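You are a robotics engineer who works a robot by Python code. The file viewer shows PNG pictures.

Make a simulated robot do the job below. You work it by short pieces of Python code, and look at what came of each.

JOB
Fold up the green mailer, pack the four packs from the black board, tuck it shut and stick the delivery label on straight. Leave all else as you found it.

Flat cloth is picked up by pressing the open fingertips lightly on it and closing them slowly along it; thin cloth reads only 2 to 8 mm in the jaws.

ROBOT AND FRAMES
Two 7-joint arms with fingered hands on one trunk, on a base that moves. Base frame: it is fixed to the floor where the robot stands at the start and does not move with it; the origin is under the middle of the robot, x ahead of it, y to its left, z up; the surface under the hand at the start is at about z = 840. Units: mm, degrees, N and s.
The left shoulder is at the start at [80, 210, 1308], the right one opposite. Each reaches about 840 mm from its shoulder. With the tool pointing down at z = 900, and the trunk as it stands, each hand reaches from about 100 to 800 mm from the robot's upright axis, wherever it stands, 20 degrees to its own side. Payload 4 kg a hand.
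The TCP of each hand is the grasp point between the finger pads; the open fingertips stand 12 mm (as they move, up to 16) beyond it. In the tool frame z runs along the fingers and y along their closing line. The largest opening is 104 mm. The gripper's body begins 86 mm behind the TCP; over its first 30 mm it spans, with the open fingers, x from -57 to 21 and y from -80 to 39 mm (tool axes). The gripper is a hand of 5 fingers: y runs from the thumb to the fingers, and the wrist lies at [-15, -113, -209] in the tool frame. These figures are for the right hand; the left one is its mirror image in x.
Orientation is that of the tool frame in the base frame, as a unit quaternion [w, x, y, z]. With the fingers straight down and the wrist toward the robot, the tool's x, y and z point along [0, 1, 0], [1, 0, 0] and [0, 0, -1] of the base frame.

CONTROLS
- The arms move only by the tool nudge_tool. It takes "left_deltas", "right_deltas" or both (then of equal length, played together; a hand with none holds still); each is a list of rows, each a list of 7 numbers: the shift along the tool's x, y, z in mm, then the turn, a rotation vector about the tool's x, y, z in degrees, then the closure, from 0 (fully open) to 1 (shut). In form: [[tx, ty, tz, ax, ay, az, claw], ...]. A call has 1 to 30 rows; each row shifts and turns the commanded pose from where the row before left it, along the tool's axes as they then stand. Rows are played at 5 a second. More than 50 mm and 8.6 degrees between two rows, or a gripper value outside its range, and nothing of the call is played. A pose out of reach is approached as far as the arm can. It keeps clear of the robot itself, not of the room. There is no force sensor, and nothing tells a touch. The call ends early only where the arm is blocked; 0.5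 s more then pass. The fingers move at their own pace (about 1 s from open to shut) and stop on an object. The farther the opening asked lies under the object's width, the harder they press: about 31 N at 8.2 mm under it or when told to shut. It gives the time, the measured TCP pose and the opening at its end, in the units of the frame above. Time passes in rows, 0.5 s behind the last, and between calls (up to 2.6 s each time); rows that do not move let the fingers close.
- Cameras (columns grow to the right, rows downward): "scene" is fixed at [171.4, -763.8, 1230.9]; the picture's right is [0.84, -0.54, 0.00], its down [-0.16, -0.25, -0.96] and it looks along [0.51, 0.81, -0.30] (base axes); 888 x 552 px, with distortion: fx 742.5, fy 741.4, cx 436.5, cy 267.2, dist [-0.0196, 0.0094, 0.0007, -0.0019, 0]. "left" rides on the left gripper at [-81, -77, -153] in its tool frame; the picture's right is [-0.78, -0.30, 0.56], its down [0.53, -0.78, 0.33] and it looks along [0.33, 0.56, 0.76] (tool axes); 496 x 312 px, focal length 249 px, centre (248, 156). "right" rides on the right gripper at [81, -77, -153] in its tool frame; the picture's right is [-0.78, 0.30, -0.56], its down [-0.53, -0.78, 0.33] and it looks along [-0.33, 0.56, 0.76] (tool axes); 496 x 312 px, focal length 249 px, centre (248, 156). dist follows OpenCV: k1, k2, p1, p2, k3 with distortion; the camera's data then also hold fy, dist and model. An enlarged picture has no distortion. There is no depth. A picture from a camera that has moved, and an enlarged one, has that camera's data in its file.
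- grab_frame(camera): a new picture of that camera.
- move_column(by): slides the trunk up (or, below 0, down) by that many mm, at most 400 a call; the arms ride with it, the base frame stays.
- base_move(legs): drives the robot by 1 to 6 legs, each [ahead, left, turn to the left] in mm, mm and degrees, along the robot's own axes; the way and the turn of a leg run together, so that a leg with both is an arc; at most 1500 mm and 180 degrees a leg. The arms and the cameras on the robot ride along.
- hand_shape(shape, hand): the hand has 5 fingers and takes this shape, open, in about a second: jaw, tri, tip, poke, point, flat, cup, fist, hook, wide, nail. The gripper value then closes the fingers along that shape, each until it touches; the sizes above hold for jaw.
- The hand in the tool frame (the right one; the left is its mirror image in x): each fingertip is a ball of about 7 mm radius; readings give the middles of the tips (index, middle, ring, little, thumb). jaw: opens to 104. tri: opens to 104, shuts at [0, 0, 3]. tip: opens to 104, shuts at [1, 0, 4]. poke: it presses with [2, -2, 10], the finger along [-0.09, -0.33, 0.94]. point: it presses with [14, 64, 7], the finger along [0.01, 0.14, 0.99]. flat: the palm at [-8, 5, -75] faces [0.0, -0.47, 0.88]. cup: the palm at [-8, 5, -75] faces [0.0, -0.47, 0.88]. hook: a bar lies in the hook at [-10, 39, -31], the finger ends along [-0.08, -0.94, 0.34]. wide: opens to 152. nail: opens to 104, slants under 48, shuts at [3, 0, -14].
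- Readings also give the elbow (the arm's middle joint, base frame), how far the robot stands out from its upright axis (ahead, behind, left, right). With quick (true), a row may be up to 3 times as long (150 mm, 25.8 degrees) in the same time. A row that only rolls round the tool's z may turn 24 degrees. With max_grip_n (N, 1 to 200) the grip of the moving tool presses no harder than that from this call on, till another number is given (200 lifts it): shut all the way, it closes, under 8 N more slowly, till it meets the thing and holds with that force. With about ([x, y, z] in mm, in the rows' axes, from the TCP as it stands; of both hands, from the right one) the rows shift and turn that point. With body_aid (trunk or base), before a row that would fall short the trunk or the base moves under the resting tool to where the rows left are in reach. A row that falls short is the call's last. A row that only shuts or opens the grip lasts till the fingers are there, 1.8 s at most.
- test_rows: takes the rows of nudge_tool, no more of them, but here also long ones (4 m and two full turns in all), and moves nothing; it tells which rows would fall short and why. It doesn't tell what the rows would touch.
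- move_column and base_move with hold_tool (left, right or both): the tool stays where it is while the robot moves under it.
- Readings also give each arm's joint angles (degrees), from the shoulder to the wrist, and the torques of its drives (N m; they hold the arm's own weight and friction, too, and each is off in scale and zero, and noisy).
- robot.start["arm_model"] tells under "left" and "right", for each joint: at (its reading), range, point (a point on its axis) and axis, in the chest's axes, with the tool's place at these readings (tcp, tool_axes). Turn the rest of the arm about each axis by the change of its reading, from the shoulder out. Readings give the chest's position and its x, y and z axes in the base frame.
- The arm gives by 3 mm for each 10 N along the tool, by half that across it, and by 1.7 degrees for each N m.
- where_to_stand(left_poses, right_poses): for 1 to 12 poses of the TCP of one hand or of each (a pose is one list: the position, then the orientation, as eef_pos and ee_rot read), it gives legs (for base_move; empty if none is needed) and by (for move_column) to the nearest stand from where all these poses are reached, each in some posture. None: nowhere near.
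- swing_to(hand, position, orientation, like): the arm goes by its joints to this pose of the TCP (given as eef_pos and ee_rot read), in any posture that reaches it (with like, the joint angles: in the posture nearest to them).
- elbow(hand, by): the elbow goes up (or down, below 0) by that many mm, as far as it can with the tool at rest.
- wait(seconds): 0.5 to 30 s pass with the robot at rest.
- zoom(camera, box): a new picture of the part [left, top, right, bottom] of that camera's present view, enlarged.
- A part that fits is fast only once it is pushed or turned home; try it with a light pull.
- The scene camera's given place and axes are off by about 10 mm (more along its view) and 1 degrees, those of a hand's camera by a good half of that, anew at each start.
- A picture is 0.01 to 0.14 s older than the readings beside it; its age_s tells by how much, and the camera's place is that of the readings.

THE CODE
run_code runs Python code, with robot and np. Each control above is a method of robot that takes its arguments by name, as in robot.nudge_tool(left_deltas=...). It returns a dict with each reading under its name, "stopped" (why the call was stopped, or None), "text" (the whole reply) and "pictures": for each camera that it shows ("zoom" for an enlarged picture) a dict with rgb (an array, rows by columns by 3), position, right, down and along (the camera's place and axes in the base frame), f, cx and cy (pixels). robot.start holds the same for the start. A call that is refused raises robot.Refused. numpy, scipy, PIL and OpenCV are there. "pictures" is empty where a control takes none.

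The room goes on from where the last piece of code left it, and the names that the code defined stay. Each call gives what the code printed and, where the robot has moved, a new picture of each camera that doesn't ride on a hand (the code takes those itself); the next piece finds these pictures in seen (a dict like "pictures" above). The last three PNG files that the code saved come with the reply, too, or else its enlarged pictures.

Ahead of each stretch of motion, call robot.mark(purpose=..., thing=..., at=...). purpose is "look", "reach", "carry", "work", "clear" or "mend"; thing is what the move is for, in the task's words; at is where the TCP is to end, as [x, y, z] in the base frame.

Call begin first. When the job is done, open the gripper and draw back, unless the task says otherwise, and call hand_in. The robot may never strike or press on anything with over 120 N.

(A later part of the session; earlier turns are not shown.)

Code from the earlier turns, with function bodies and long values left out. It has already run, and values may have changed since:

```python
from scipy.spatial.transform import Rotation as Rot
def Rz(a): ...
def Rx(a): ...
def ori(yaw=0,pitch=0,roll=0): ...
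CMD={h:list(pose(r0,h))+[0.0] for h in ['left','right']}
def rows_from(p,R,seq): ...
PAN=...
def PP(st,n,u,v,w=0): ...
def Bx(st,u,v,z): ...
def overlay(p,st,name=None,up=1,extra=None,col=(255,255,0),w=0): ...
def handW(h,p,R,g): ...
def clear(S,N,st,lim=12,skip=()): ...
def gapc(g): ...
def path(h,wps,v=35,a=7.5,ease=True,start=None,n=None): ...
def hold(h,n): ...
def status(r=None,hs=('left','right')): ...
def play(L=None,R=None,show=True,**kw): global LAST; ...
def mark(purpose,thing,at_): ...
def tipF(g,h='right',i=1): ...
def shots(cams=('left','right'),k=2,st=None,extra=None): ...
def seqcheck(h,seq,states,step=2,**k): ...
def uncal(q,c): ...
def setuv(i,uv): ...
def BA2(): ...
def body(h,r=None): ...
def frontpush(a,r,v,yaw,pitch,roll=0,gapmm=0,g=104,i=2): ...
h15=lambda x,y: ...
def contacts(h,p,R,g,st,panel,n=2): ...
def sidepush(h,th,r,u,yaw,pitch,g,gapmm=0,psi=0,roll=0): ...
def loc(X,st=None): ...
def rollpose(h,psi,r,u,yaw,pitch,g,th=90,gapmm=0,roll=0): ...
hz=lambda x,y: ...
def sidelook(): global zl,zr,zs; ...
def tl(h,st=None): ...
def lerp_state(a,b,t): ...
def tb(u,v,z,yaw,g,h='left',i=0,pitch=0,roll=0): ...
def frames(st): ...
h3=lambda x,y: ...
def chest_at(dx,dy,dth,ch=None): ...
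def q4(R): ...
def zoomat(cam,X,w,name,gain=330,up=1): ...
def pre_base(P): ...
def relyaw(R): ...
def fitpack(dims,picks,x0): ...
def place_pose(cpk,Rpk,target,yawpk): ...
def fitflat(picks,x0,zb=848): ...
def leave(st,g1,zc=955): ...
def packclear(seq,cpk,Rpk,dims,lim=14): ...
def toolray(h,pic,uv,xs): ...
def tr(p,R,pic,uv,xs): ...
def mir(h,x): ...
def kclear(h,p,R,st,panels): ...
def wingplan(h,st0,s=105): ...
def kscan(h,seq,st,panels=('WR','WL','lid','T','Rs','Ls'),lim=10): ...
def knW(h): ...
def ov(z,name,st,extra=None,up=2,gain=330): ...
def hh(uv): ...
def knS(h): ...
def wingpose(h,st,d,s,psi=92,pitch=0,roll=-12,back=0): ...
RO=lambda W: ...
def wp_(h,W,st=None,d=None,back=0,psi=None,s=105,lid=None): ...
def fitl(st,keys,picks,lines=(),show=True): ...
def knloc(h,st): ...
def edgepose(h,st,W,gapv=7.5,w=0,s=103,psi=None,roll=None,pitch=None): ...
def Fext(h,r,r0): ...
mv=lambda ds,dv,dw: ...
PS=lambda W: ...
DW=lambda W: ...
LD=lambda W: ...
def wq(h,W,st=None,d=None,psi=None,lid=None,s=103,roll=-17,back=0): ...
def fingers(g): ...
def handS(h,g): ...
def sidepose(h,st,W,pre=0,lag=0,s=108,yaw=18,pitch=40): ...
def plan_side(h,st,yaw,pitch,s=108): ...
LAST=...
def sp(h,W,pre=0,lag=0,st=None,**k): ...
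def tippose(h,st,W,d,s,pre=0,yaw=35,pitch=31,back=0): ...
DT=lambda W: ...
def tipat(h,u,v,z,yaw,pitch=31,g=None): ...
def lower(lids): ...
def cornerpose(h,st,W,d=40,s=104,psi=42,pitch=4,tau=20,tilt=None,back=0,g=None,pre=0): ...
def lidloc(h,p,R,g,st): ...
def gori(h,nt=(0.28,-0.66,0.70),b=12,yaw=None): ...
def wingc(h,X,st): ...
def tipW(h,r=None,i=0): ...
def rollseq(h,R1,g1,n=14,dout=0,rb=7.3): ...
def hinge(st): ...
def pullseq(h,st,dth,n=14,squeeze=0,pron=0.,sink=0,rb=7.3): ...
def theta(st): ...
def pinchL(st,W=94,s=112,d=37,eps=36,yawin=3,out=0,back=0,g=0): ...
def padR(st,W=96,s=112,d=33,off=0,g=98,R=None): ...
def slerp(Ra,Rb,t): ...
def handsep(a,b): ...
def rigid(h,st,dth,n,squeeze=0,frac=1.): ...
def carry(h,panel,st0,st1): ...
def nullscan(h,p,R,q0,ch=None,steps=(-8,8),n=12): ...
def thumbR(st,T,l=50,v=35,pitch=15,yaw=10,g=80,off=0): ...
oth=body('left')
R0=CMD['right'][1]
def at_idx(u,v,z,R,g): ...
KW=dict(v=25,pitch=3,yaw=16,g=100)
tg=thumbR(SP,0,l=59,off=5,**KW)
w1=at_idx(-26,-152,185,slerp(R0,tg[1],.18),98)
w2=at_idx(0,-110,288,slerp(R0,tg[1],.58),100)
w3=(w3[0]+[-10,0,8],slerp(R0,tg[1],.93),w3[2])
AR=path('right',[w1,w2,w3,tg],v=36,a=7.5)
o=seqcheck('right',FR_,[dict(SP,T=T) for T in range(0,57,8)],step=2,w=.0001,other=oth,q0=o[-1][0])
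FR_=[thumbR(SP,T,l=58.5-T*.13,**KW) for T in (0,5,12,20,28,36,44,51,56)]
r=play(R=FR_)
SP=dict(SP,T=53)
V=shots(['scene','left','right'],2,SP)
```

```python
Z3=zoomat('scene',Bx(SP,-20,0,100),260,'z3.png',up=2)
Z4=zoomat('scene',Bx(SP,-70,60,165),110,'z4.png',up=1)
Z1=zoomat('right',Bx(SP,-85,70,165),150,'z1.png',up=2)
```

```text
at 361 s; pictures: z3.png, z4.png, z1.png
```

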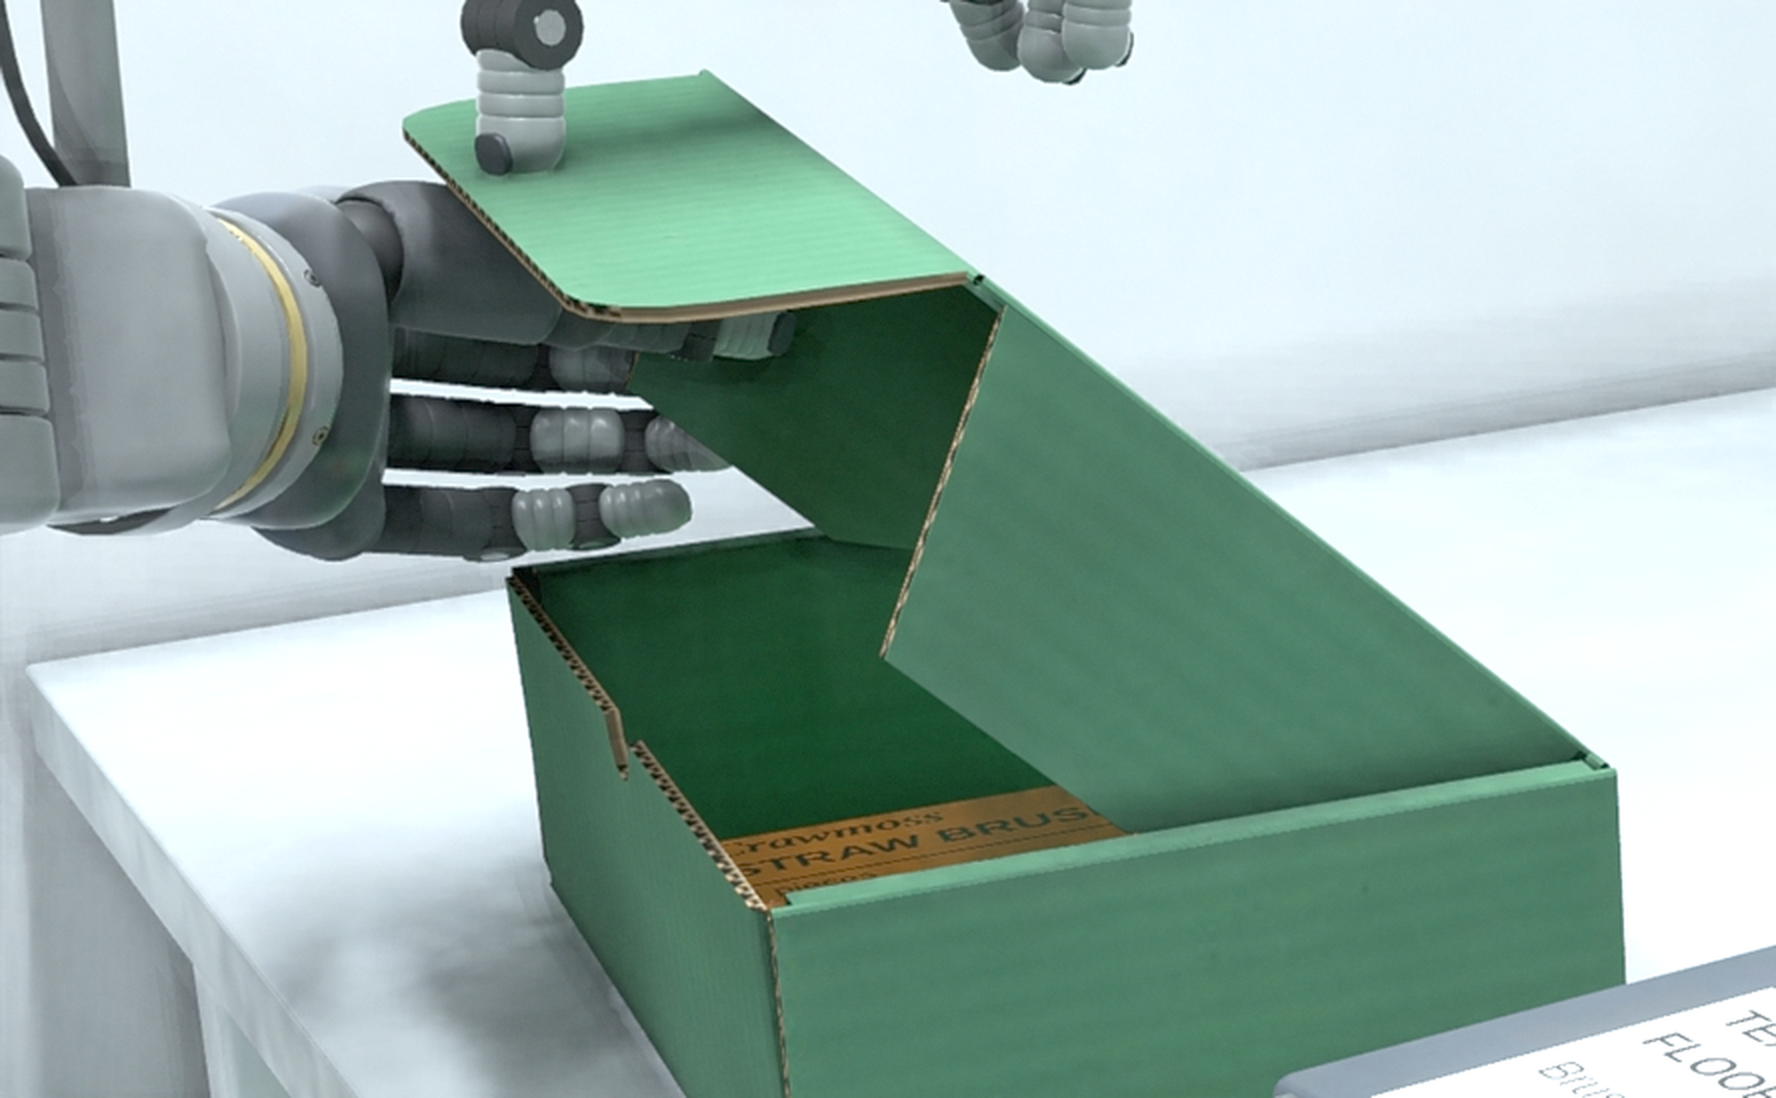

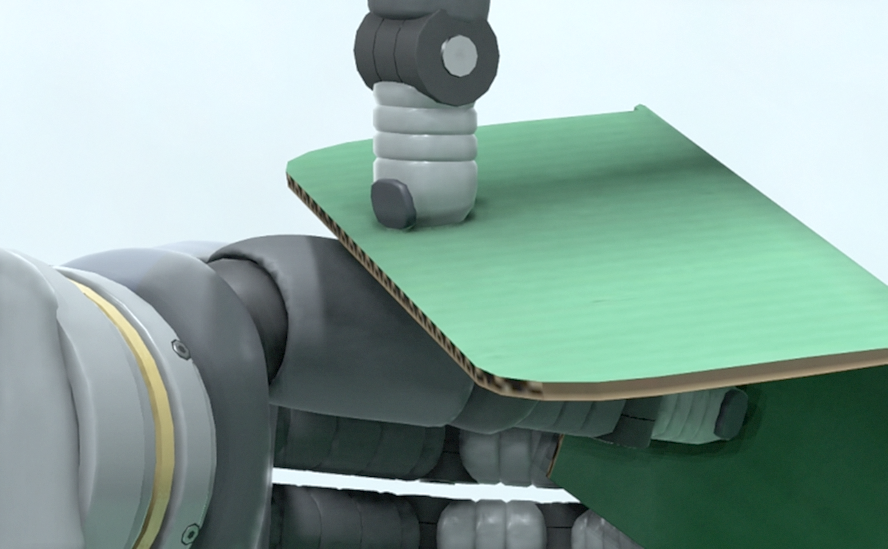

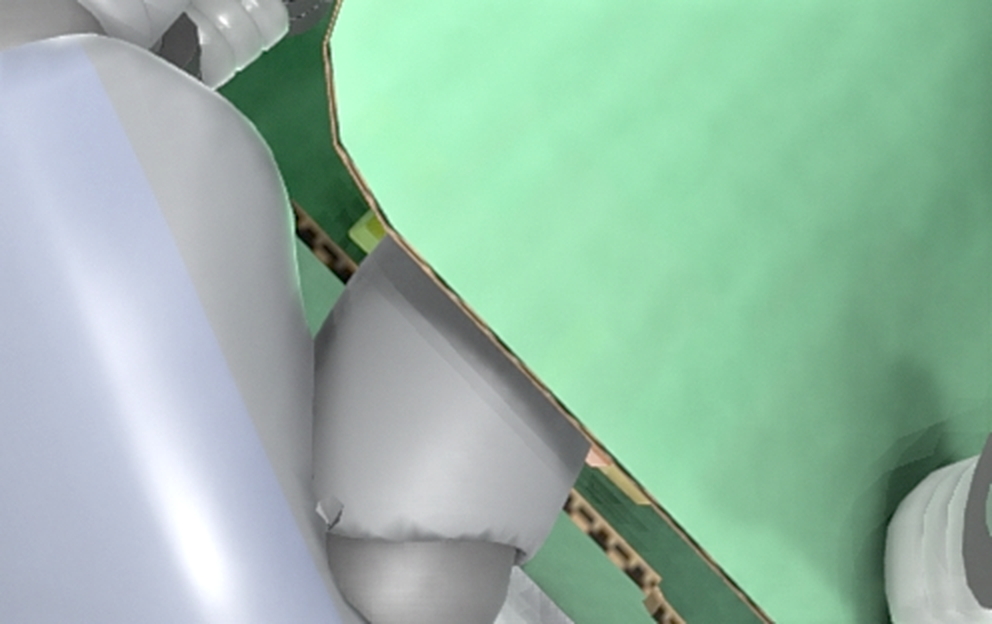

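```python
L_,R_,S_=V['left'],V['right'],V['scene']
picks=[('F',(-152,120.5),Z3,hh((510,577))),('F',(-152,-120.5),Z3,hh((762,906))),('F',(-152,11),Z3,hh((612,709))),('F',(-152,-11),Z3,hh((640,744))),('B',(152,-120.5),Z3,hh((1606,767))),
('F',(-79,120.5,-1.5),Z3,hh((549,884))),('lid',(307,112.5,0),Z3,hh((704,73))),('lid',(307,-112.5,0),Z3,hh((977,278))),('WR',(277.5,-176,0),Z3,hh((884,657))),('WL',(220,176,0),Z3,hh((830,540))),
('T',(374,87,0),Z3,hh((406,134))),('T',(374,-87,0),Z3,hh((566,300))),('T',(374,87,0),Z1,hh((337,146))),('lid',(307,112.5),L_,(576,293)),('B',(152,120.5),R_,(410,257))]
S1=fitl(dict(SP,tilt=0.5),['x','y','yaw','lid','T','tilt'],picks)
print('theta',theta(S1))
def tuckc(X,st):
    T=frames(st)['T'];x=T[0].T@(X-T[1]);return (x-[307,0,0]).round(1)
print(tuckc(tipW('right',i=4),S1))
print(clear(*body('left'),S1,15))
print('F right',Fext('right',LAST,[0.91, 17.08, 1.23, 4.37, -0.75, 0.64, 0.0]).round(1),'F left',Fext('left',LAST,[-1.39, -0.76, 0.61, 5.48, -0.43, 0.35, -0.1]).round(1))
overlay(Z3,S1,'z3.png',up=2)
```

```text
{'x': 515.01, 'y': 212.27, 'yaw': -4.95, 'lid': 50.45, 'T': 43.99, 'tilt': 0.11} res [0.6 1.9 1.1 2.6 0.7 1.5 2.2 1.3 1.  3.7 0.8 1.  2.6 3.  1.4] []
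theta 43.55
[55.5 21.9 -8.1]
['F:lit 12', 'Lo:lit 14', 'Ls:lit 10', 'Li:lit 11', 'WL:idx -7', 'T:thb 11']
F right [-0.5  0.6  4.7] F left [ 2.6 -0.7 -8.3]
at 361 s; pictures: z3.png
```

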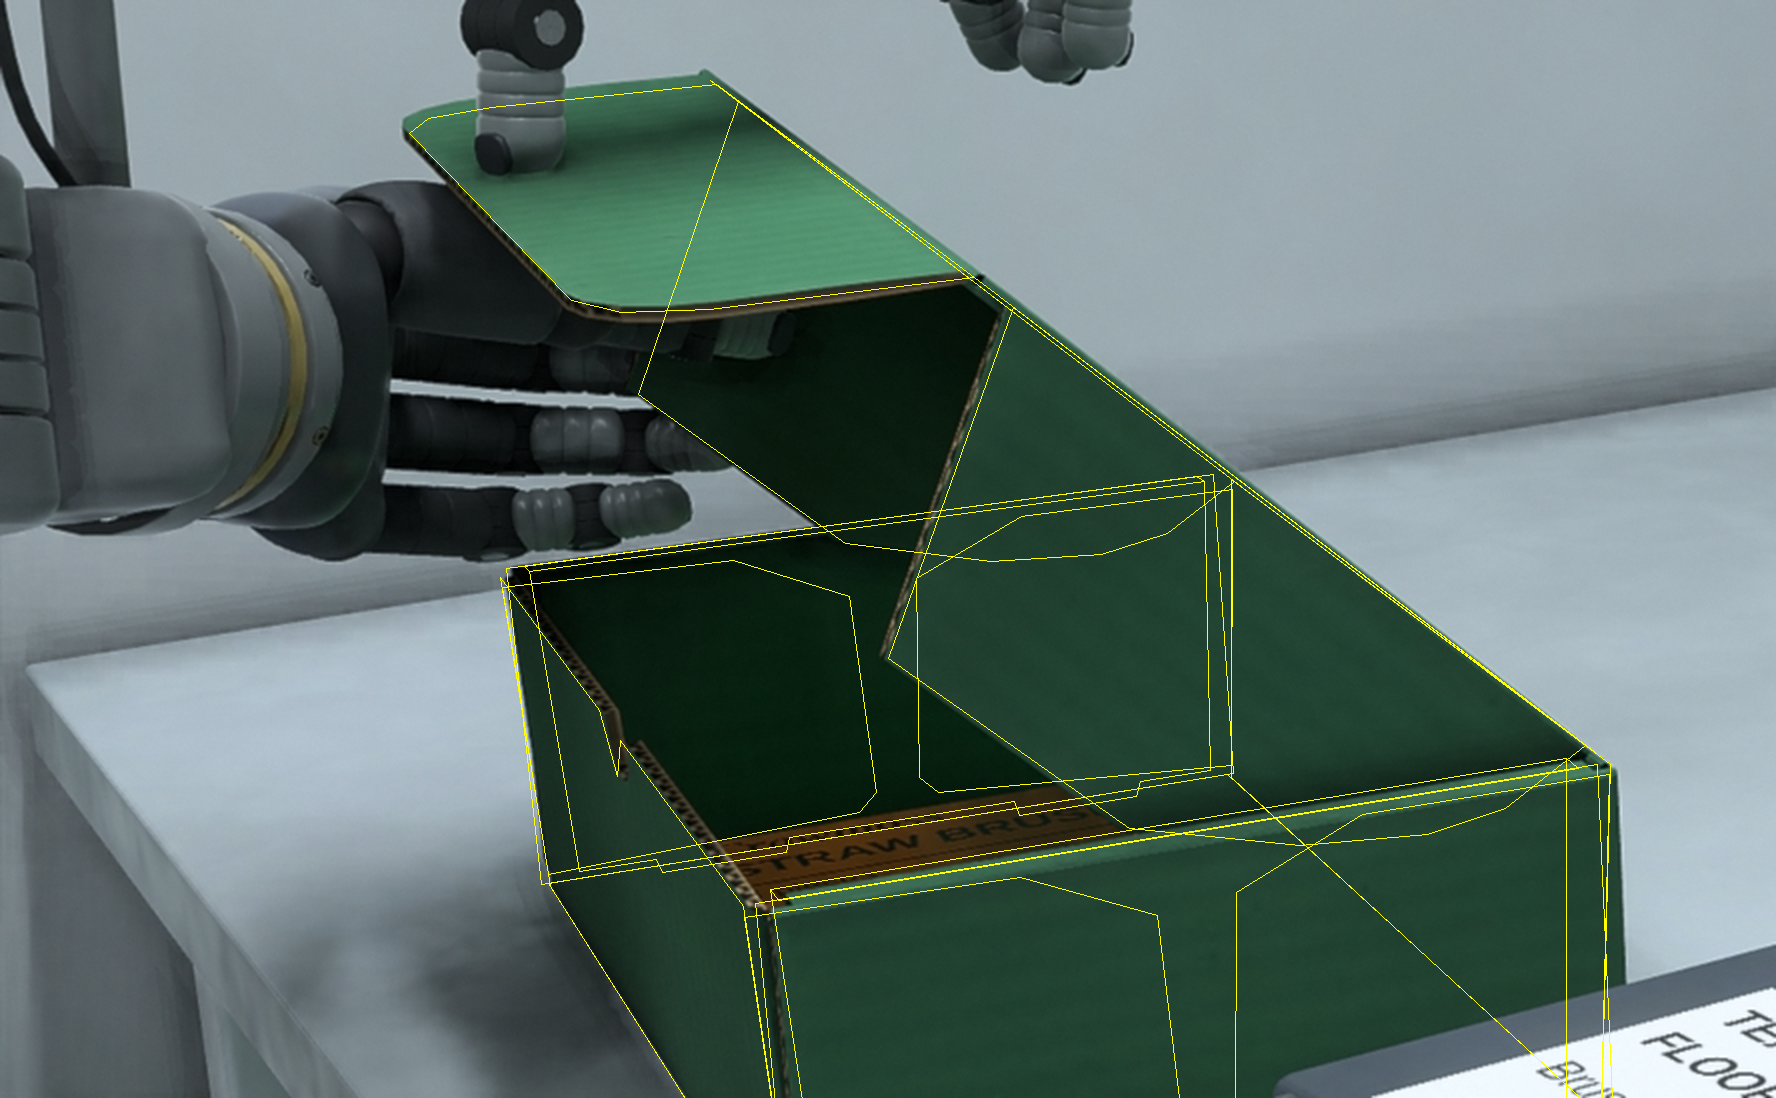

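```python
SP=dict(S1,tilt=0);RB=Rz(SP['yaw'])
def idxL(u,v,z,R,g): return Bx(SP,u,v,z)-R@tipF(g,'left',0),R,gapc(g)
RBk=RB@ori(-50,10,0)
p0,R0,c0=CMD['left'];print('rot',np.degrees(Rot.from_matrix(RBk@R0.T).magnitude()),loc(p0))
l1=(p0+RB@np.array([-14,4,-1.]),R0,gapc(44))
l2=(p0+RB@np.array([-52,22,0.]),slerp(R0,RBk,.06),gapc(56))
l3=(Bx(SP,-62,215,128),slerp(R0,RBk,.35),gapc(70))
l4=(Bx(SP,20,200,125),slerp(R0,RBk,.75),gapc(90))
l5=idxL(108,116,98,RBk,98)
l6=idxL(104,100,56,RBk,98)
AL=path('left',[l1,l2,l3,l4,l5,l6],v=36,a=7.5);print(len(AL))
st52=dict(SP,T=52)
pr=CMD['right'];dR=RB@np.array([1.2,0,-8.])
oth=body('right');oth=(oth[0]+np.r_[dR,0],oth[1])
o=seqcheck('left',AL,st52,step=1,w=.0001,other=oth,lim=14)
r=robot.test_rows(left_deltas=rows_from(*CMD['left'][:2],AL));print(r['text'][:600])
```

```text
rot 155.43441192147992 [-26.99180481  95.2565336  131.06864075]
31
0        [-57 -14  45 101 -62 -59 168]  el [ 11 269 991] wr [ 299  184 1018] ['F:lit 13', 'Ls:lit 12', 'Li:lit 12', 'WL:idx -7', 'T:thb 2'] other thb-th_tip 23
1        [-56 -14  44 102 -62 -59 168]  el [  9 270 991] wr [ 296  185 1017] ['F:lit 12', 'Lo:lit 12', 'Ls:lit 9', 'Li:lit 10', 'WL:ring_tip -7', 'T:thb 3'] other thb-th_tip 24
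2        [-55 -16  43 102 -62 -59 169]  el [  4 275 994] wr [ 291  187 1017] ['F:lit 10', 'FL:lit_tip 11', 'Lo:lit_tip 8', 'Ls:lit_tip 5', 'Li:lit_tip 7', 'WL:ring_tip 2', 'T:thb 6'] other thb-th_tip 27
3        [-53 -19  40 104 -62 -59 170]  el [ -6 285 999] wr [ 279  192 1016] ['F:lit 9', 'FL:lit_tip 10', 'Lo:lit_tip 6', 'Ls:lit_tip 5', 'Li:lit_tip 7', 'WL:mid_tip 12', 'T:thb 9'] other thb-th_tip 33
4        [-37 -27  30 108 -65 -48 170]  el [ -54  289 1018] wr [ 239  224 1011] [] other th-th_tip 55
5        [-36 -30  34 107 -67 -38 170]  el [ -68  294 1026] wr [ 230  255 1005] [] other th-th_tip 69
6        [-34 -31  39 106 -70 -27 170]  el [ -75  292 1029] wr [ 225  288 1001] [] other cam-cam 76
7        [-31 -30  45 103 -75 -14 170]  el [ -74  279 1024] wr [222 323 997] [] other cam-cam 80
8        [-21 -22  49  99 -82   5 167]  el [ -54  238 1005] wr [222 358 996] [] other cam-cam 85
9        [-24 -18  60  95 -82  18 160]  el [-31 231 995] wr [224 391 996] [] other cam-cam 92
10       [-33 -13  76  91 -85  30 156]  el [ -5 229 988] wr [228 419 998] [] other cam-cam 99
11       [-49 -16  91  88 -82  34 152]  el [  0 253 990] wr [ 233  442 1000] [] other cam-cam 104
12       [-57 -21  96  85 -77  35 147]  el [ -4 282 997] wr [ 240  458 1005] [] other cam-cam 105
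13       [-63 -26  98  83 -72  36 143]  el [  -3  309 1007] wr [ 249  473 1010] ['handle:fore 22'] other cam-cam 106
14       [-69 -30 100  80 -69  38 139]  el [   2  335 1017] wr [ 261  487 1016] ['handle:fore 8'] other cam-cam 106
15       [-74 -35 102  77 -65  40 134]  el [  10  359 1029] wr [ 275  501 1022] ['handle:fore -5'] other cam-cam 106
16       [-79 -39 103  73 -62  42 130]  el [  21  381 1041] wr [ 291  513 1030] ['handle:fore -9', 'frame:fore 26'] other cam-cam 106
17       [-84 -43 104  70 -60  45 126]  el [  35  400 1055] wr [ 309  524 1039] ['wall:fore 30', 'handle:fore -10', 'frame:fore 14'] other cam-cam 105
18       [-88 -47 104  66 -58  48 123]  el [  51  417 1070] wr [ 328  533 1049] ['wall:fore 21', 'handle:fore -16', 'frame:fore 5'] other cam-cam 105
19       [-93 -51 104  63 -56  50 119]  el [  69  431 1085] wr [ 348  540 1059] ['wall:fore 14', 'handle:fore -12', 'frame:fore -2'] other cam-cam 104
20       [-97 -55 103  59 -54  53 116]  el [  88  443 1100] wr [ 369  545 1069] ['wall:fore 9', 'handle:fore -17', 'frame:fore -7'] other cam-cam 103
21       [-101  -58  102   55  -53   55  113]  el [ 107  451 1115] wr [ 389  547 1080] ['wall:fore 7', 'handle:fore -10', 'frame:fore -3'] other cam-cam 103
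22       [-105  -61  101   51  -52   57  110]  el [ 127  456 1131] wr [ 411  548 1091] ['wall:fore 6', 'handle:fore -9', 'frame:fore 4'] other cam-cam 103
23       [-105  -64   97   54  -52   56  108] e14 el [ 130  463 1144] wr [ 418  537 1103] ['wall:fore 17', 'handle:fore -2', 'frame:fore 12'] other cam-cam 104
24       [-105  -64   98   57  -59   57  107] e31 el [ 130  463 1144] wr [ 422  524 1114] ['wall:wrist 24', 'handle:fore 6', 'frame:fore 24'] other idx-idx_tip 100
25       [-105  -64   98   60  -64   58  106] e47 el [ 130  463 1144] wr [ 426  510 1120] ['wall:wrist 34', 'handle:fore 14'] other idx-idx_tip 95
26       [-105  -64   97   63  -67   58  104] e60 el [ 130  463 1144] wr [ 428  497 1123] ['handle:fore 21'] other idx-idx_tip 91
27       [-105  -64   96   64  -69   57  103] e68 el [ 130  463 1145] wr [ 428  486 1121] ['handle:fore 25'] other idx-idx_tip 86
28       [-105  -64   93   65  -68   55  102] e70 el [ 130  463 1146] wr [ 428  478 1111] ['handle:fore 27'] other idx-idx_tip 81
29       [-105  -64   89   64  -65   51  100] e71 el [ 130  464 1147] wr [ 426  472 1093] ['B:idx 11', 'lid:idx 11', 'WL:idx 14', 'handle:fore 27'] other palm-idx_tip 77
30       [-105  -64   87   64  -63   50   99] e72 el [ 130  464 1148] wr [ 424  469 1084] ['B:idx 6', 'BL:idx 13', 'lid:idx 6', 'WL:idx 9', 'handle:fore 27'] other palm-idx_tip 76
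Traceback (most recent call last):
  File "code262", line 16, in <module>
    r=robot.test_rows(left_deltas=rows_from(*CMD['left'][:2],AL));print(r['text'][:600])
Refused: the rows must be a list of 1 to 30 entries
at 361 s; pictures: none, as the robot has not moved
```

```python
WRS={'left':np.array([15,-113,-209.]),'right':np.array([-15,-113,-209.])}
def atw(h,w,R,g): return np.array(w,float)-R@WRS[h],R,gapc(g)
RBk=RB@ori(-48,-6,0);Rm=ori(-3,30,0)
l1=(p0+RB@np.array([-14,3,1.]),R0,gapc(40))
l2=(p0+RB@np.array([-52,20,5.]),slerp(R0,Rm,.05),gapc(50))
l3=atw('left',(268,320,1058),slerp(R0,Rm,.5),60)
l4=atw('left',(345,432,1115),Rm,76)
l5=atw('left',(470,468,1160),ori(-26,8,0),92)
l6=idxL(110,114,100,slerp(ori(-26,8,0),RBk,.9),98)
l7=idxL(104,100,56,RBk,98)
AL=path('left',[l1,l2,l3,l4,l5,l6,l7],v=42,a=8);print(len(AL))
o=seqcheck('left',AL,st52,step=1,w=.0001,other=oth,lim=14)
def test(L=None,R=None,n=700):
    a={}
    for h,s in (('left',L),('right',R)):
        if s:
            idx=np.unique(np.linspace(0,len(s)-1,min(len(s),30)).round().astype(int));a[h+'_deltas']=rows_from(*CMD[h][:2],[s[i] for i in idx])
    r=robot.test_rows(**a);print(r['text'][:n]);return r
r=test(L=AL)
```

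```text
29
0        [-57 -14  45 101 -62 -59 168]  el [ 11 269 991] wr [ 298  184 1018] ['F:lit 14', 'Ls:lit 12', 'Li:lit 12', 'WL:idx -7', 'T:thb 2'] other thb-th_tip 23
1        [-56 -15  44 102 -62 -59 168]  el [  9 271 992] wr [ 296  185 1018] ['F:lit 13', 'Lo:lit 13', 'Ls:lit 10', 'Li:lit 10', 'WL:ring_tip -7', 'T:thb 3'] other thb-th_tip 24
2        [-55 -17  42 103 -62 -60 169]  el [  2 278 995] wr [ 288  187 1019] ['F:lit 12', 'FL:lit_tip 12', 'Lo:lit_tip 9', 'Ls:lit_tip 7', 'Li:lit_tip 8', 'WL:mid_tip 3', 'T:thb 5'] other thb-th_tip 27
3        [-48 -25  35 108 -61 -58 170]  el [ -31  302 1012] wr [ 254  207 1020] ['T:th 14'] other th-th_tip 47
4        [-47 -29  36 110 -61 -54 168]  el [ -46  316 1025] wr [ 241  226 1021] [] other th-th_tip 56
5        [-48 -31  38 110 -61 -49 163]  el [ -50  323 1030] wr [ 239  241 1024] ['T:th 12'] other th-th_tip 59
6        [-49 -33  42 110 -59 -44 157]  el [ -51  330 1033] wr [ 241  256 1028] ['T:th 8'] other cam-wrist 56
7        [-52 -34  47 110 -56 -40 149]  el [ -48  339 1037] wr [ 245  272 1034] ['T:th 4'] other cam-wrist 49
8        [-57 -36  52 110 -52 -36 141]  el [ -42  353 1043] wr [ 251  287 1041] ['WL:th_tip 12', 'T:th -1'] other cam-cam 42
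9        [-62 -39  57 109 -47 -33 134]  el [ -34  373 1053] wr [ 259  302 1049] ['WL:th_tip 5', 'T:th -1'] other cam-cam 36
10       [-67 -44  61 108 -42 -31 129]  el [ -24  396 1068] wr [ 266  317 1057] ['WL:th_tip -1', 'T:th 2'] other cam-cam 32
11       [-71 -48  64 107 -38 -29 124]  el [ -14  417 1086] wr [ 273  332 1064] ['WL:th_tip -1', 'T:th 8'] other cam-cam 31
12       [-75 -54  66 105 -35 -27 121]  el [  -4  437 1106] wr [ 281  349 1070] ['WL:th_tip 9'] other cam-cam 30
13       [-78 -59  67 103 -32 -24 118]  el [   6  455 1129] wr [ 289  366 1077] [] other cam-cam 30
14       [-81 -64  67 100 -30 -20 115]  el [  18  470 1152] wr [ 298  384 1084] [] other cam-cam 31
15       [-82 -64  71  98 -16 -14  95]  el [  22  470 1152] wr [ 308  400 1092] [] other cam-cam 35
16       [-83 -64  74  95  11 -11  63]  el [  29  471 1151] wr [ 320  415 1100] [] other cam-cam 38
17       [-85 -64  78  92  43 -12  25]  el [  39  472 1150] wr [ 333  426 1108] [] other cam-cam 42
18       [-88 -64  82  89  63 -16   0]  el [  52  472 1149] wr [ 348  434 1117] ['handle:fore 34'] other cam-cam 45
19       [-93 -64  87  85  76 -24 -17]  el [  73  472 1147] wr [ 372  443 1129] ['handle:fore 31'] other cam-cam 44
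20       [-99 -64  93  78  84 -34 -27]  el [ 102  468 1145] wr [ 402  454 1142] ['handle:fore 31'] other cam-cam 46
21       [-105  -64   99   71   87  -44  -34] e4 el [ 130  462 1144] wr [ 430  463 1151] [] other cam-cam 53
22       [-105  -64  100   71   89  -48  -39] e25 el [ 130  462 1143] wr [ 430  465 1152] [] other cam-cam 63
23       [-105  -64  100   71   90  -52  -44] e41 el [ 130  462 1143] wr [ 430  464 1153] [] other cam-palm 63
24       [-105  -64  100   72   90  -55  -50] e57 el [ 130  462 1143] wr [ 430  460 1155] [] other cam-palm 63
25       [-105  -64   99   73   90  -58  -54] e71 el [ 130  462 1144] wr [ 430  454 1155] [] other cam-palm 62
26       [-105  -64   98   74   90  -59  -57] e80 el [ 130  463 1144] wr [ 430  447 1151] [] other cam-palm 57
27       [-105  -64   94   73   92  -56  -59] e83 el [ 130  463 1145] wr [ 429  441 1132] ['B:idx 13', 'lid:idx 14'] other cam-idx 52
28       [-105  -64   91   73   93  -54  -60] e84 el [ 130  464 1146] wr [ 428  438 1121] ['B:idx 9', 'lid:idx 10'] other cam-idx 51
left hand would fall short: row 23, 24, 25, 26, 27, 28, 29 (row 23: joint 1, 2 at its end (1 is at the shoulder); short by 9.0 mm and 6.0 degrees; another posture of the arm reaches the last pose; with body_aid the robot looks for a place from which the rows are in reach)
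left fingertips at the last pose, as now bent (base frame): [[607.0, 337.0, 902.0], [620.0, 342.0, 903.0], [636.0, 350.0, 905.0], [645.0, 360.0, 917.0], [603.0, 346.0, 908.0]]
at 361 s; pictures: scene
```

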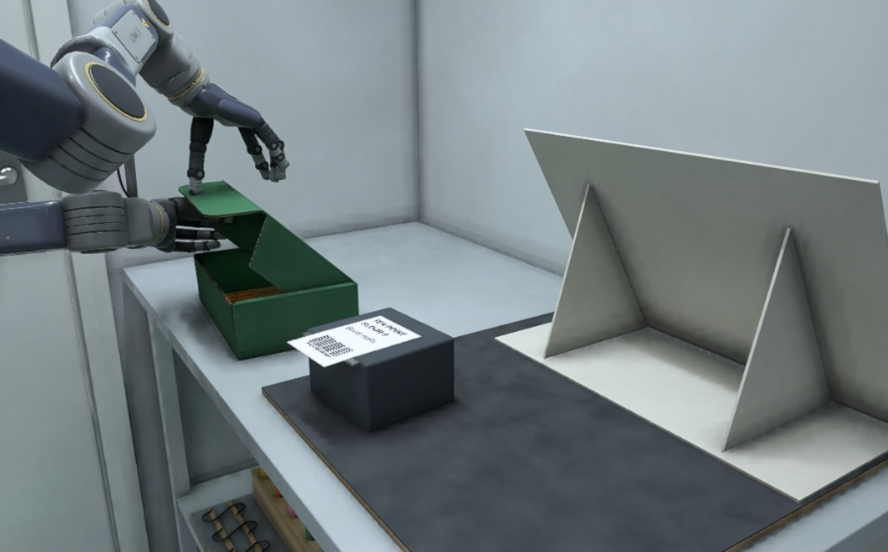

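```python
def palmin(b,yaw,tilt=0):
    z=np.array([np.cos(np.radians(b)),0,-np.sin(np.radians(b))]);y=np.array([0,1.,0]);return RB@Rz(yaw)@Rx(tilt)@np.c_[np.cross(y,z),y,z]
def thL(u,v,z,R,g): return Bx(SP,u,v,z)-R@tipF(g,'left',4),R,gapc(g)
print(loc(tipW('left',i=4)), loc(PP(SP,'Ls',0,200,-1.5)))
Rw=palmin(32,-30);GL=56
l1=(p0+RB@np.array([-8,6,1.]),R0,gapc(30))
l2=thL(-58,88,128,slerp(R0,Rw,.25),44)
l3=thL(-72,116,112,slerp(R0,Rw,.75),GL)
l4=thL(-67,121,92,Rw,GL)
AL=path('left',[l1,l2,l3,l4],v=22,a=6.5);print(len(AL))
o=seqcheck('left',AL,st52,step=1,w=.0001,other=oth,lim=14)
r=test(L=AL,n=200)
l5=thL(-67,121,81,Rw,GL);SL=handW('left',l5[0],l5[1],GL)
PA=[thumbR(SP,T,l=55-(T-44)*.12,v=22,pitch=3+max(0,T-70)*.15,yaw=19,g=100) for T in (52,65,80,95,110,120)]
o=seqcheck('right',PA,[dict(SP,T=T) for T in (52,65,80,95,110,120)],step=1,w=.0001,other=SL,lim=20)
print([clear(*SL,dict(SP,T=T),20,skip=[k for k in PAN if k!='T']) for T in (52,65,80,95,110,120)])
```

```text
[-28.09246597 100.6179335  128.46131663] [-6.11390963e-14  1.20054177e+02  7.56037847e+01]
11
0        [-57 -14  45 102 -62 -59 168]  el [ 11 269 991] wr [ 298  184 1018] ['Ls:lit 12', 'Li:lit 12', 'WL:ring -7', 'T:thb 2'] other thb-th_tip 23
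1        [-56 -15  44 102 -62 -58 168]  el [  8 272 992] wr [ 295  187 1019] ['F:lit 13', 'Lo:lit 13', 'Ls:lit 9', 'Li:lit_tip 10', 'WL:ring_tip -5', 'T:thb 2'] other thb-th_tip 26
2        [-55 -18  43 104 -60 -58 168]  el [ -2 283 997] wr [ 285  196 1019] ['F:lit 12', 'FL:lit_tip 12', 'Lo:lit_tip 9', 'Ls:lit_tip 7', 'Li:lit_tip 9', 'WL:ring_tip 8', 'T:thb 5'] other thb-th_tip 34
3        [-53 -27  42 108 -55 -52 166]  el [ -29  316 1017] wr [ 259  228 1021] ['Lo:lit_tip 12', 'Ls:lit_tip 13'] other thb-th_tip 53
4        [-53 -32  45 109 -49 -44 162]  el [ -42  334 1032] wr [ 248  258 1024] ['WL:th_tip 13'] other cam-cam 51
5        [-55 -37  49 108 -42 -37 156]  el [ -49  353 1046] wr [ 244  288 1028] ['WL:th_tip 10'] other cam-cam 46
6        [-58 -43  54 107 -34 -31 152]  el [ -50  378 1065] wr [ 242  317 1032] ['WL:th_tip 10'] other cam-cam 45
7        [-62 -48  56 106 -28 -26 150]  el [ -47  403 1087] wr [ 243  342 1036] ['WL:th_tip 14'] other cam-cam 47
8        [-66 -53  58 103 -24 -21 147]  el [ -38  424 1106] wr [ 248  362 1036] [] other cam-cam 50
9        [-70 -56  59 100 -20 -17 146]  el [ -26  439 1119] wr [ 256  376 1034] ['Ls:th_tip 13'] other cam-cam 53
10       [-72 -57  59  98 -18 -16 144]  el [ -19  444 1124] wr [ 260  383 1033] ['Lo:th_tip 11', 'Ls:th_tip 9', 'Li:th_tip 10'] other cam-cam 55
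every row is in reach
left fingertips at the last pose, as now bent (base frame): [[490.0, 379.0, 934.0], [485.0, 388.0, 924.0], [478.0, 396.0, 910.0], [461.0, 403.0, 905.0], [480.0, 374.0, 934.0]]
0        [-41  68 -41  44   7 -77  52]  el [ 268  -59 1151] wr [ 373  211 1231] ['T:th_tip 0'] other cam-cam 67
1        [-41  67 -41  43   6 -76  52]  el [ 266  -60 1147] wr [ 376  210 1219] ['T:th_tip 0'] other cam-cam 57
2        [-41  66 -41  43   5 -73  53]  el [ 264  -63 1141] wr [ 376  209 1205] ['T:th_tip 0'] other cam-cam 47
3        [-41  64 -41  43   2 -71  55]  el [ 263  -66 1135] wr [ 377  206 1192] ['T:th_tip 0'] other cam-cam 40
4        [-40  64 -42  42   0 -68  56]  el [ 262  -69 1132] wr [ 380  203 1182] ['lid:th 13', 'T:th_tip 0'] other cam-cam 37
5        [-40  63 -42  42  -1 -66  56]  el [ 262  -71 1130] wr [ 382  201 1177] ['lid:th 7', 'T:th_tip 0'] other cam-cam 37
[[], [], [], [], [], []]
at 361 s; pictures: scene
```

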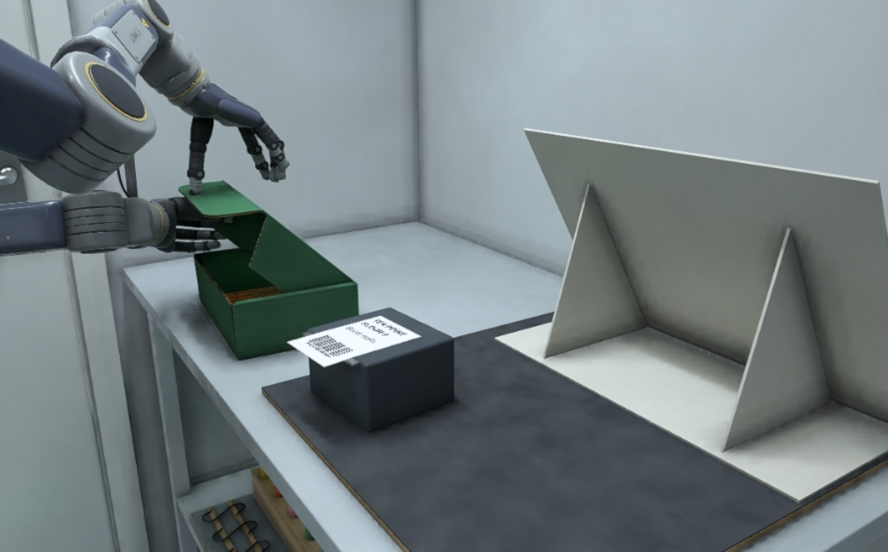

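```python
def tuckpt(st,T,l,v=22): return PP(dict(st,T=T),'T',307+l,v,-9.2)
pr,Rr,cr=CMD['right']
RS=[(pr+tuckpt(SP,T,l)-tuckpt(SP,44,55.5),Rr,cr) for T,l in ((48,55),(52.5,54.3))]
l1=(p0+RB@np.array([-7,8,1.]),R0,gapc(36))
AL=hold('left',2)+path('left',[l1,l2,l3,l4],v=22,a=6.5)
mark('reach','left wall of the green mailer, to steady the box',AL[-1][0])
r=play(L=AL,R=RS)
SP=dict(SP,T=50)
V=shots(['scene','left','right'],2,SP)
```

```text
rows 13 t 364.4 chest [-20.7, -1.9, 1278.0] 
left pos [477.6 370.9 935. ] err [0.2 1.6 0.1] rot err [0.  0.1 0.1] gap 57.2 q [-70.8, -56.3, 59.5, 99.2, -16.8, -16.1, 141.5] el [-23.2, 441.5, 1120.2]
   tips [[-6.1, 34.6, 4.0], [10.2, 34.8, 4.1], [27.5, 35.9, 1.4], [42.6, 38.0, -11.7], [-0.4, -36.2, 3.2]] tq [-0.36, -8.71, 3.97, 5.36, -0.6, 0.23, 0.0]
right pos [ 491.6  255.4 1023. ] err [-2.6  0.5 -1.1] rot err [-0.3 -0.1  0.1] gap 98.4 q [-40.6, 67.2, -41.3, 44.7, 7.1, -77.0, 52.2] el [266.6, -65.5, 1147.8]
   tips [[6.1, 56.3, 4.3], [-10.2, 57.5, 4.1], [-26.9, 56.7, -0.2], [-43.5, 56.4, -18.1], [-0.3, -56.8, 2.3]] tq [1.35, 14.94, 1.31, 4.36, -0.75, 0.12, -0.15]
at 364 s; pictures: scene, scene.png, left.png, right.png
```

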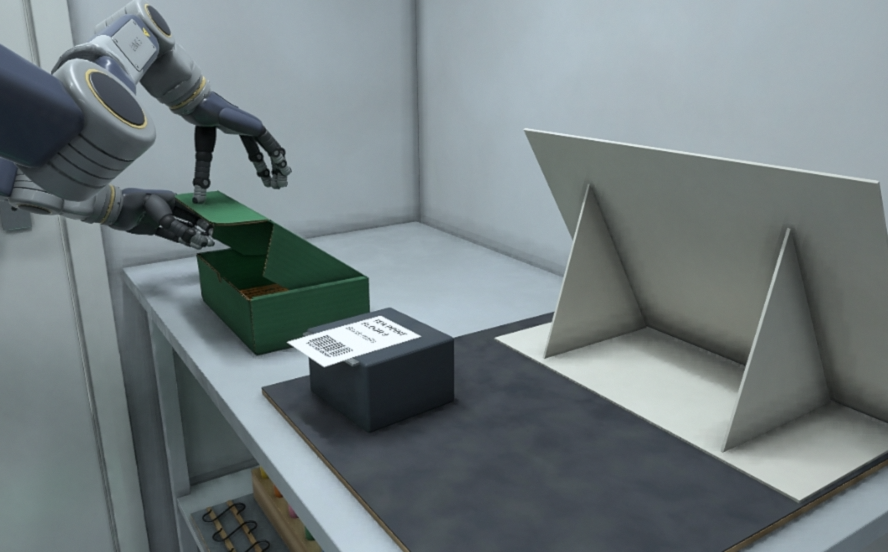

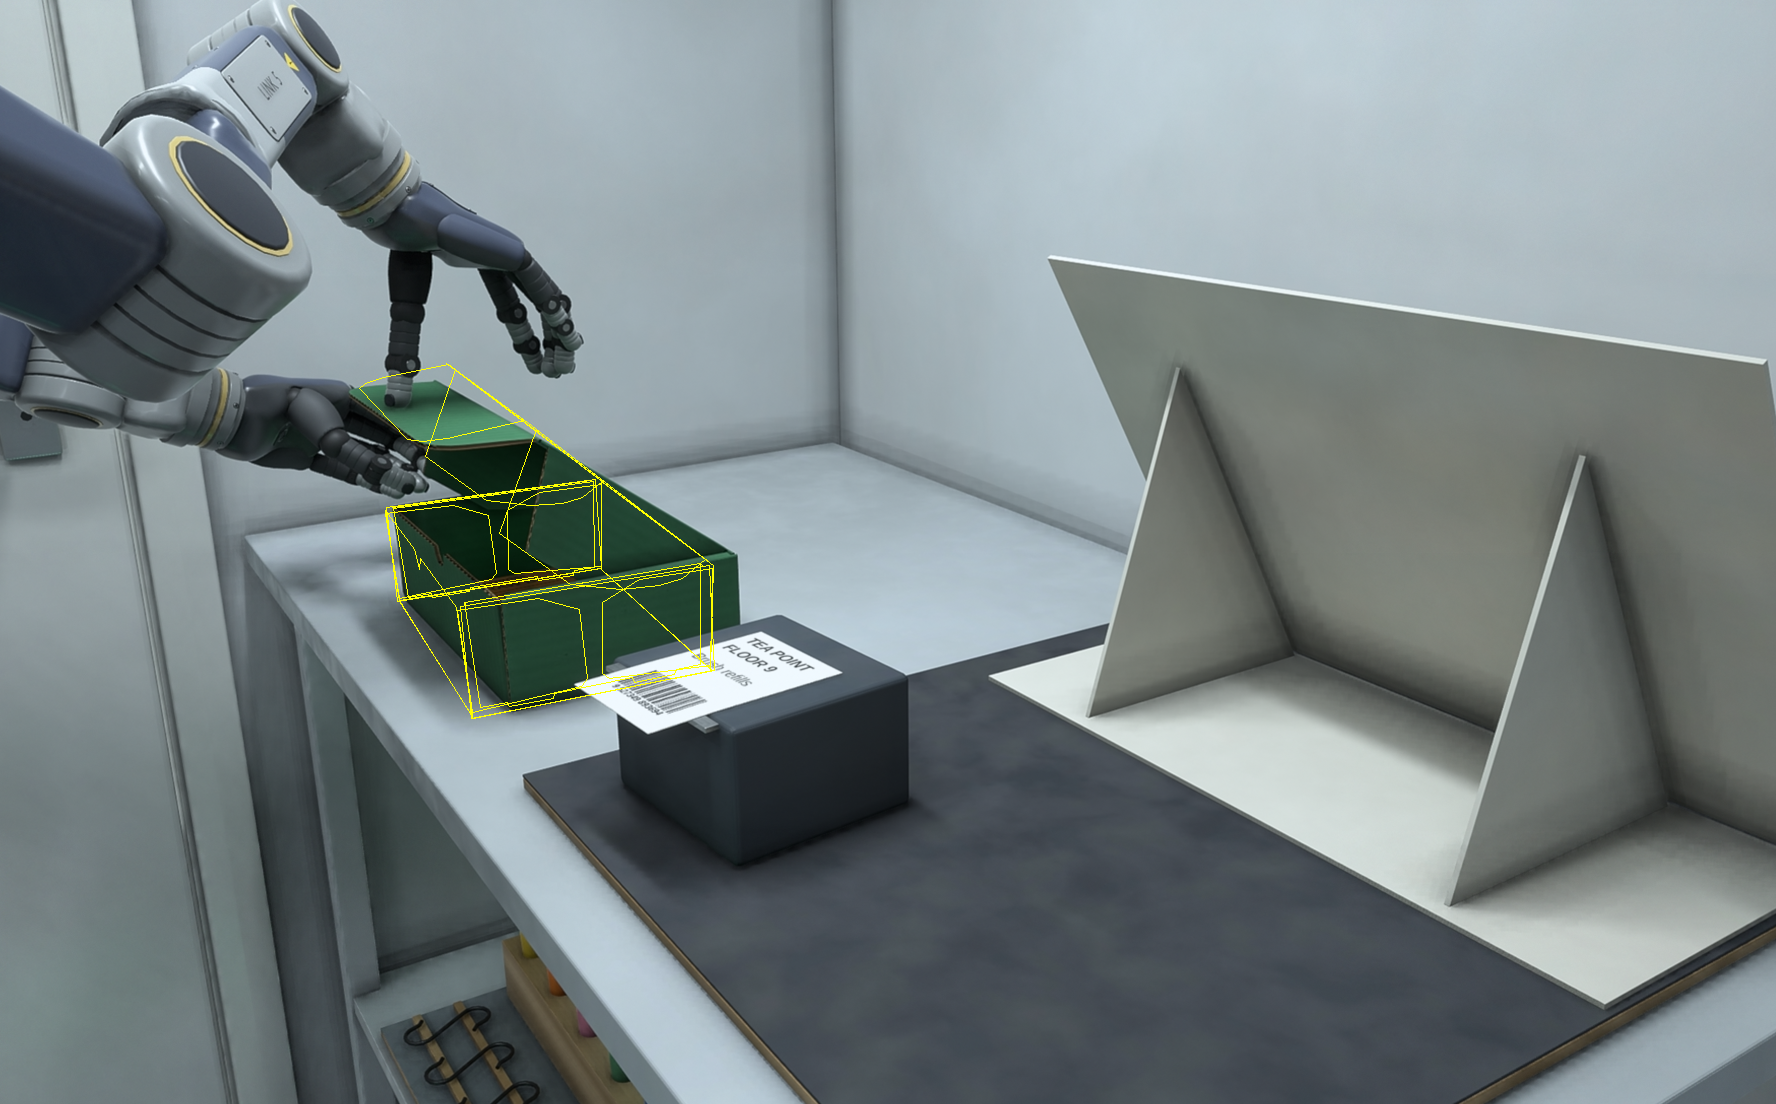

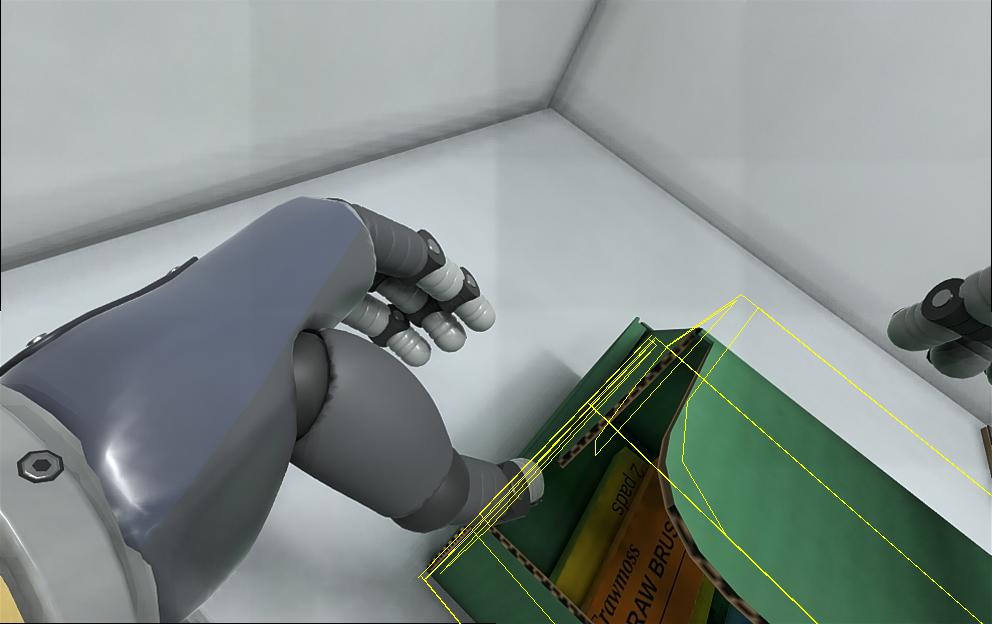

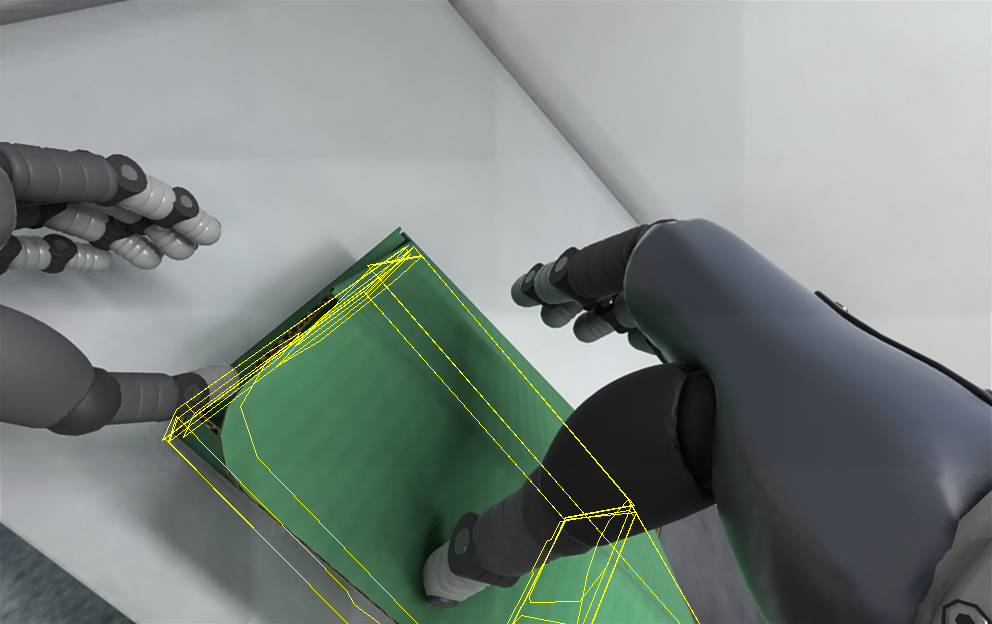

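```python
Z3=zoomat('scene',Bx(SP,0,0,95),260,'z3.png',up=2)
```

```text
at 364 s; pictures: z3.png
```

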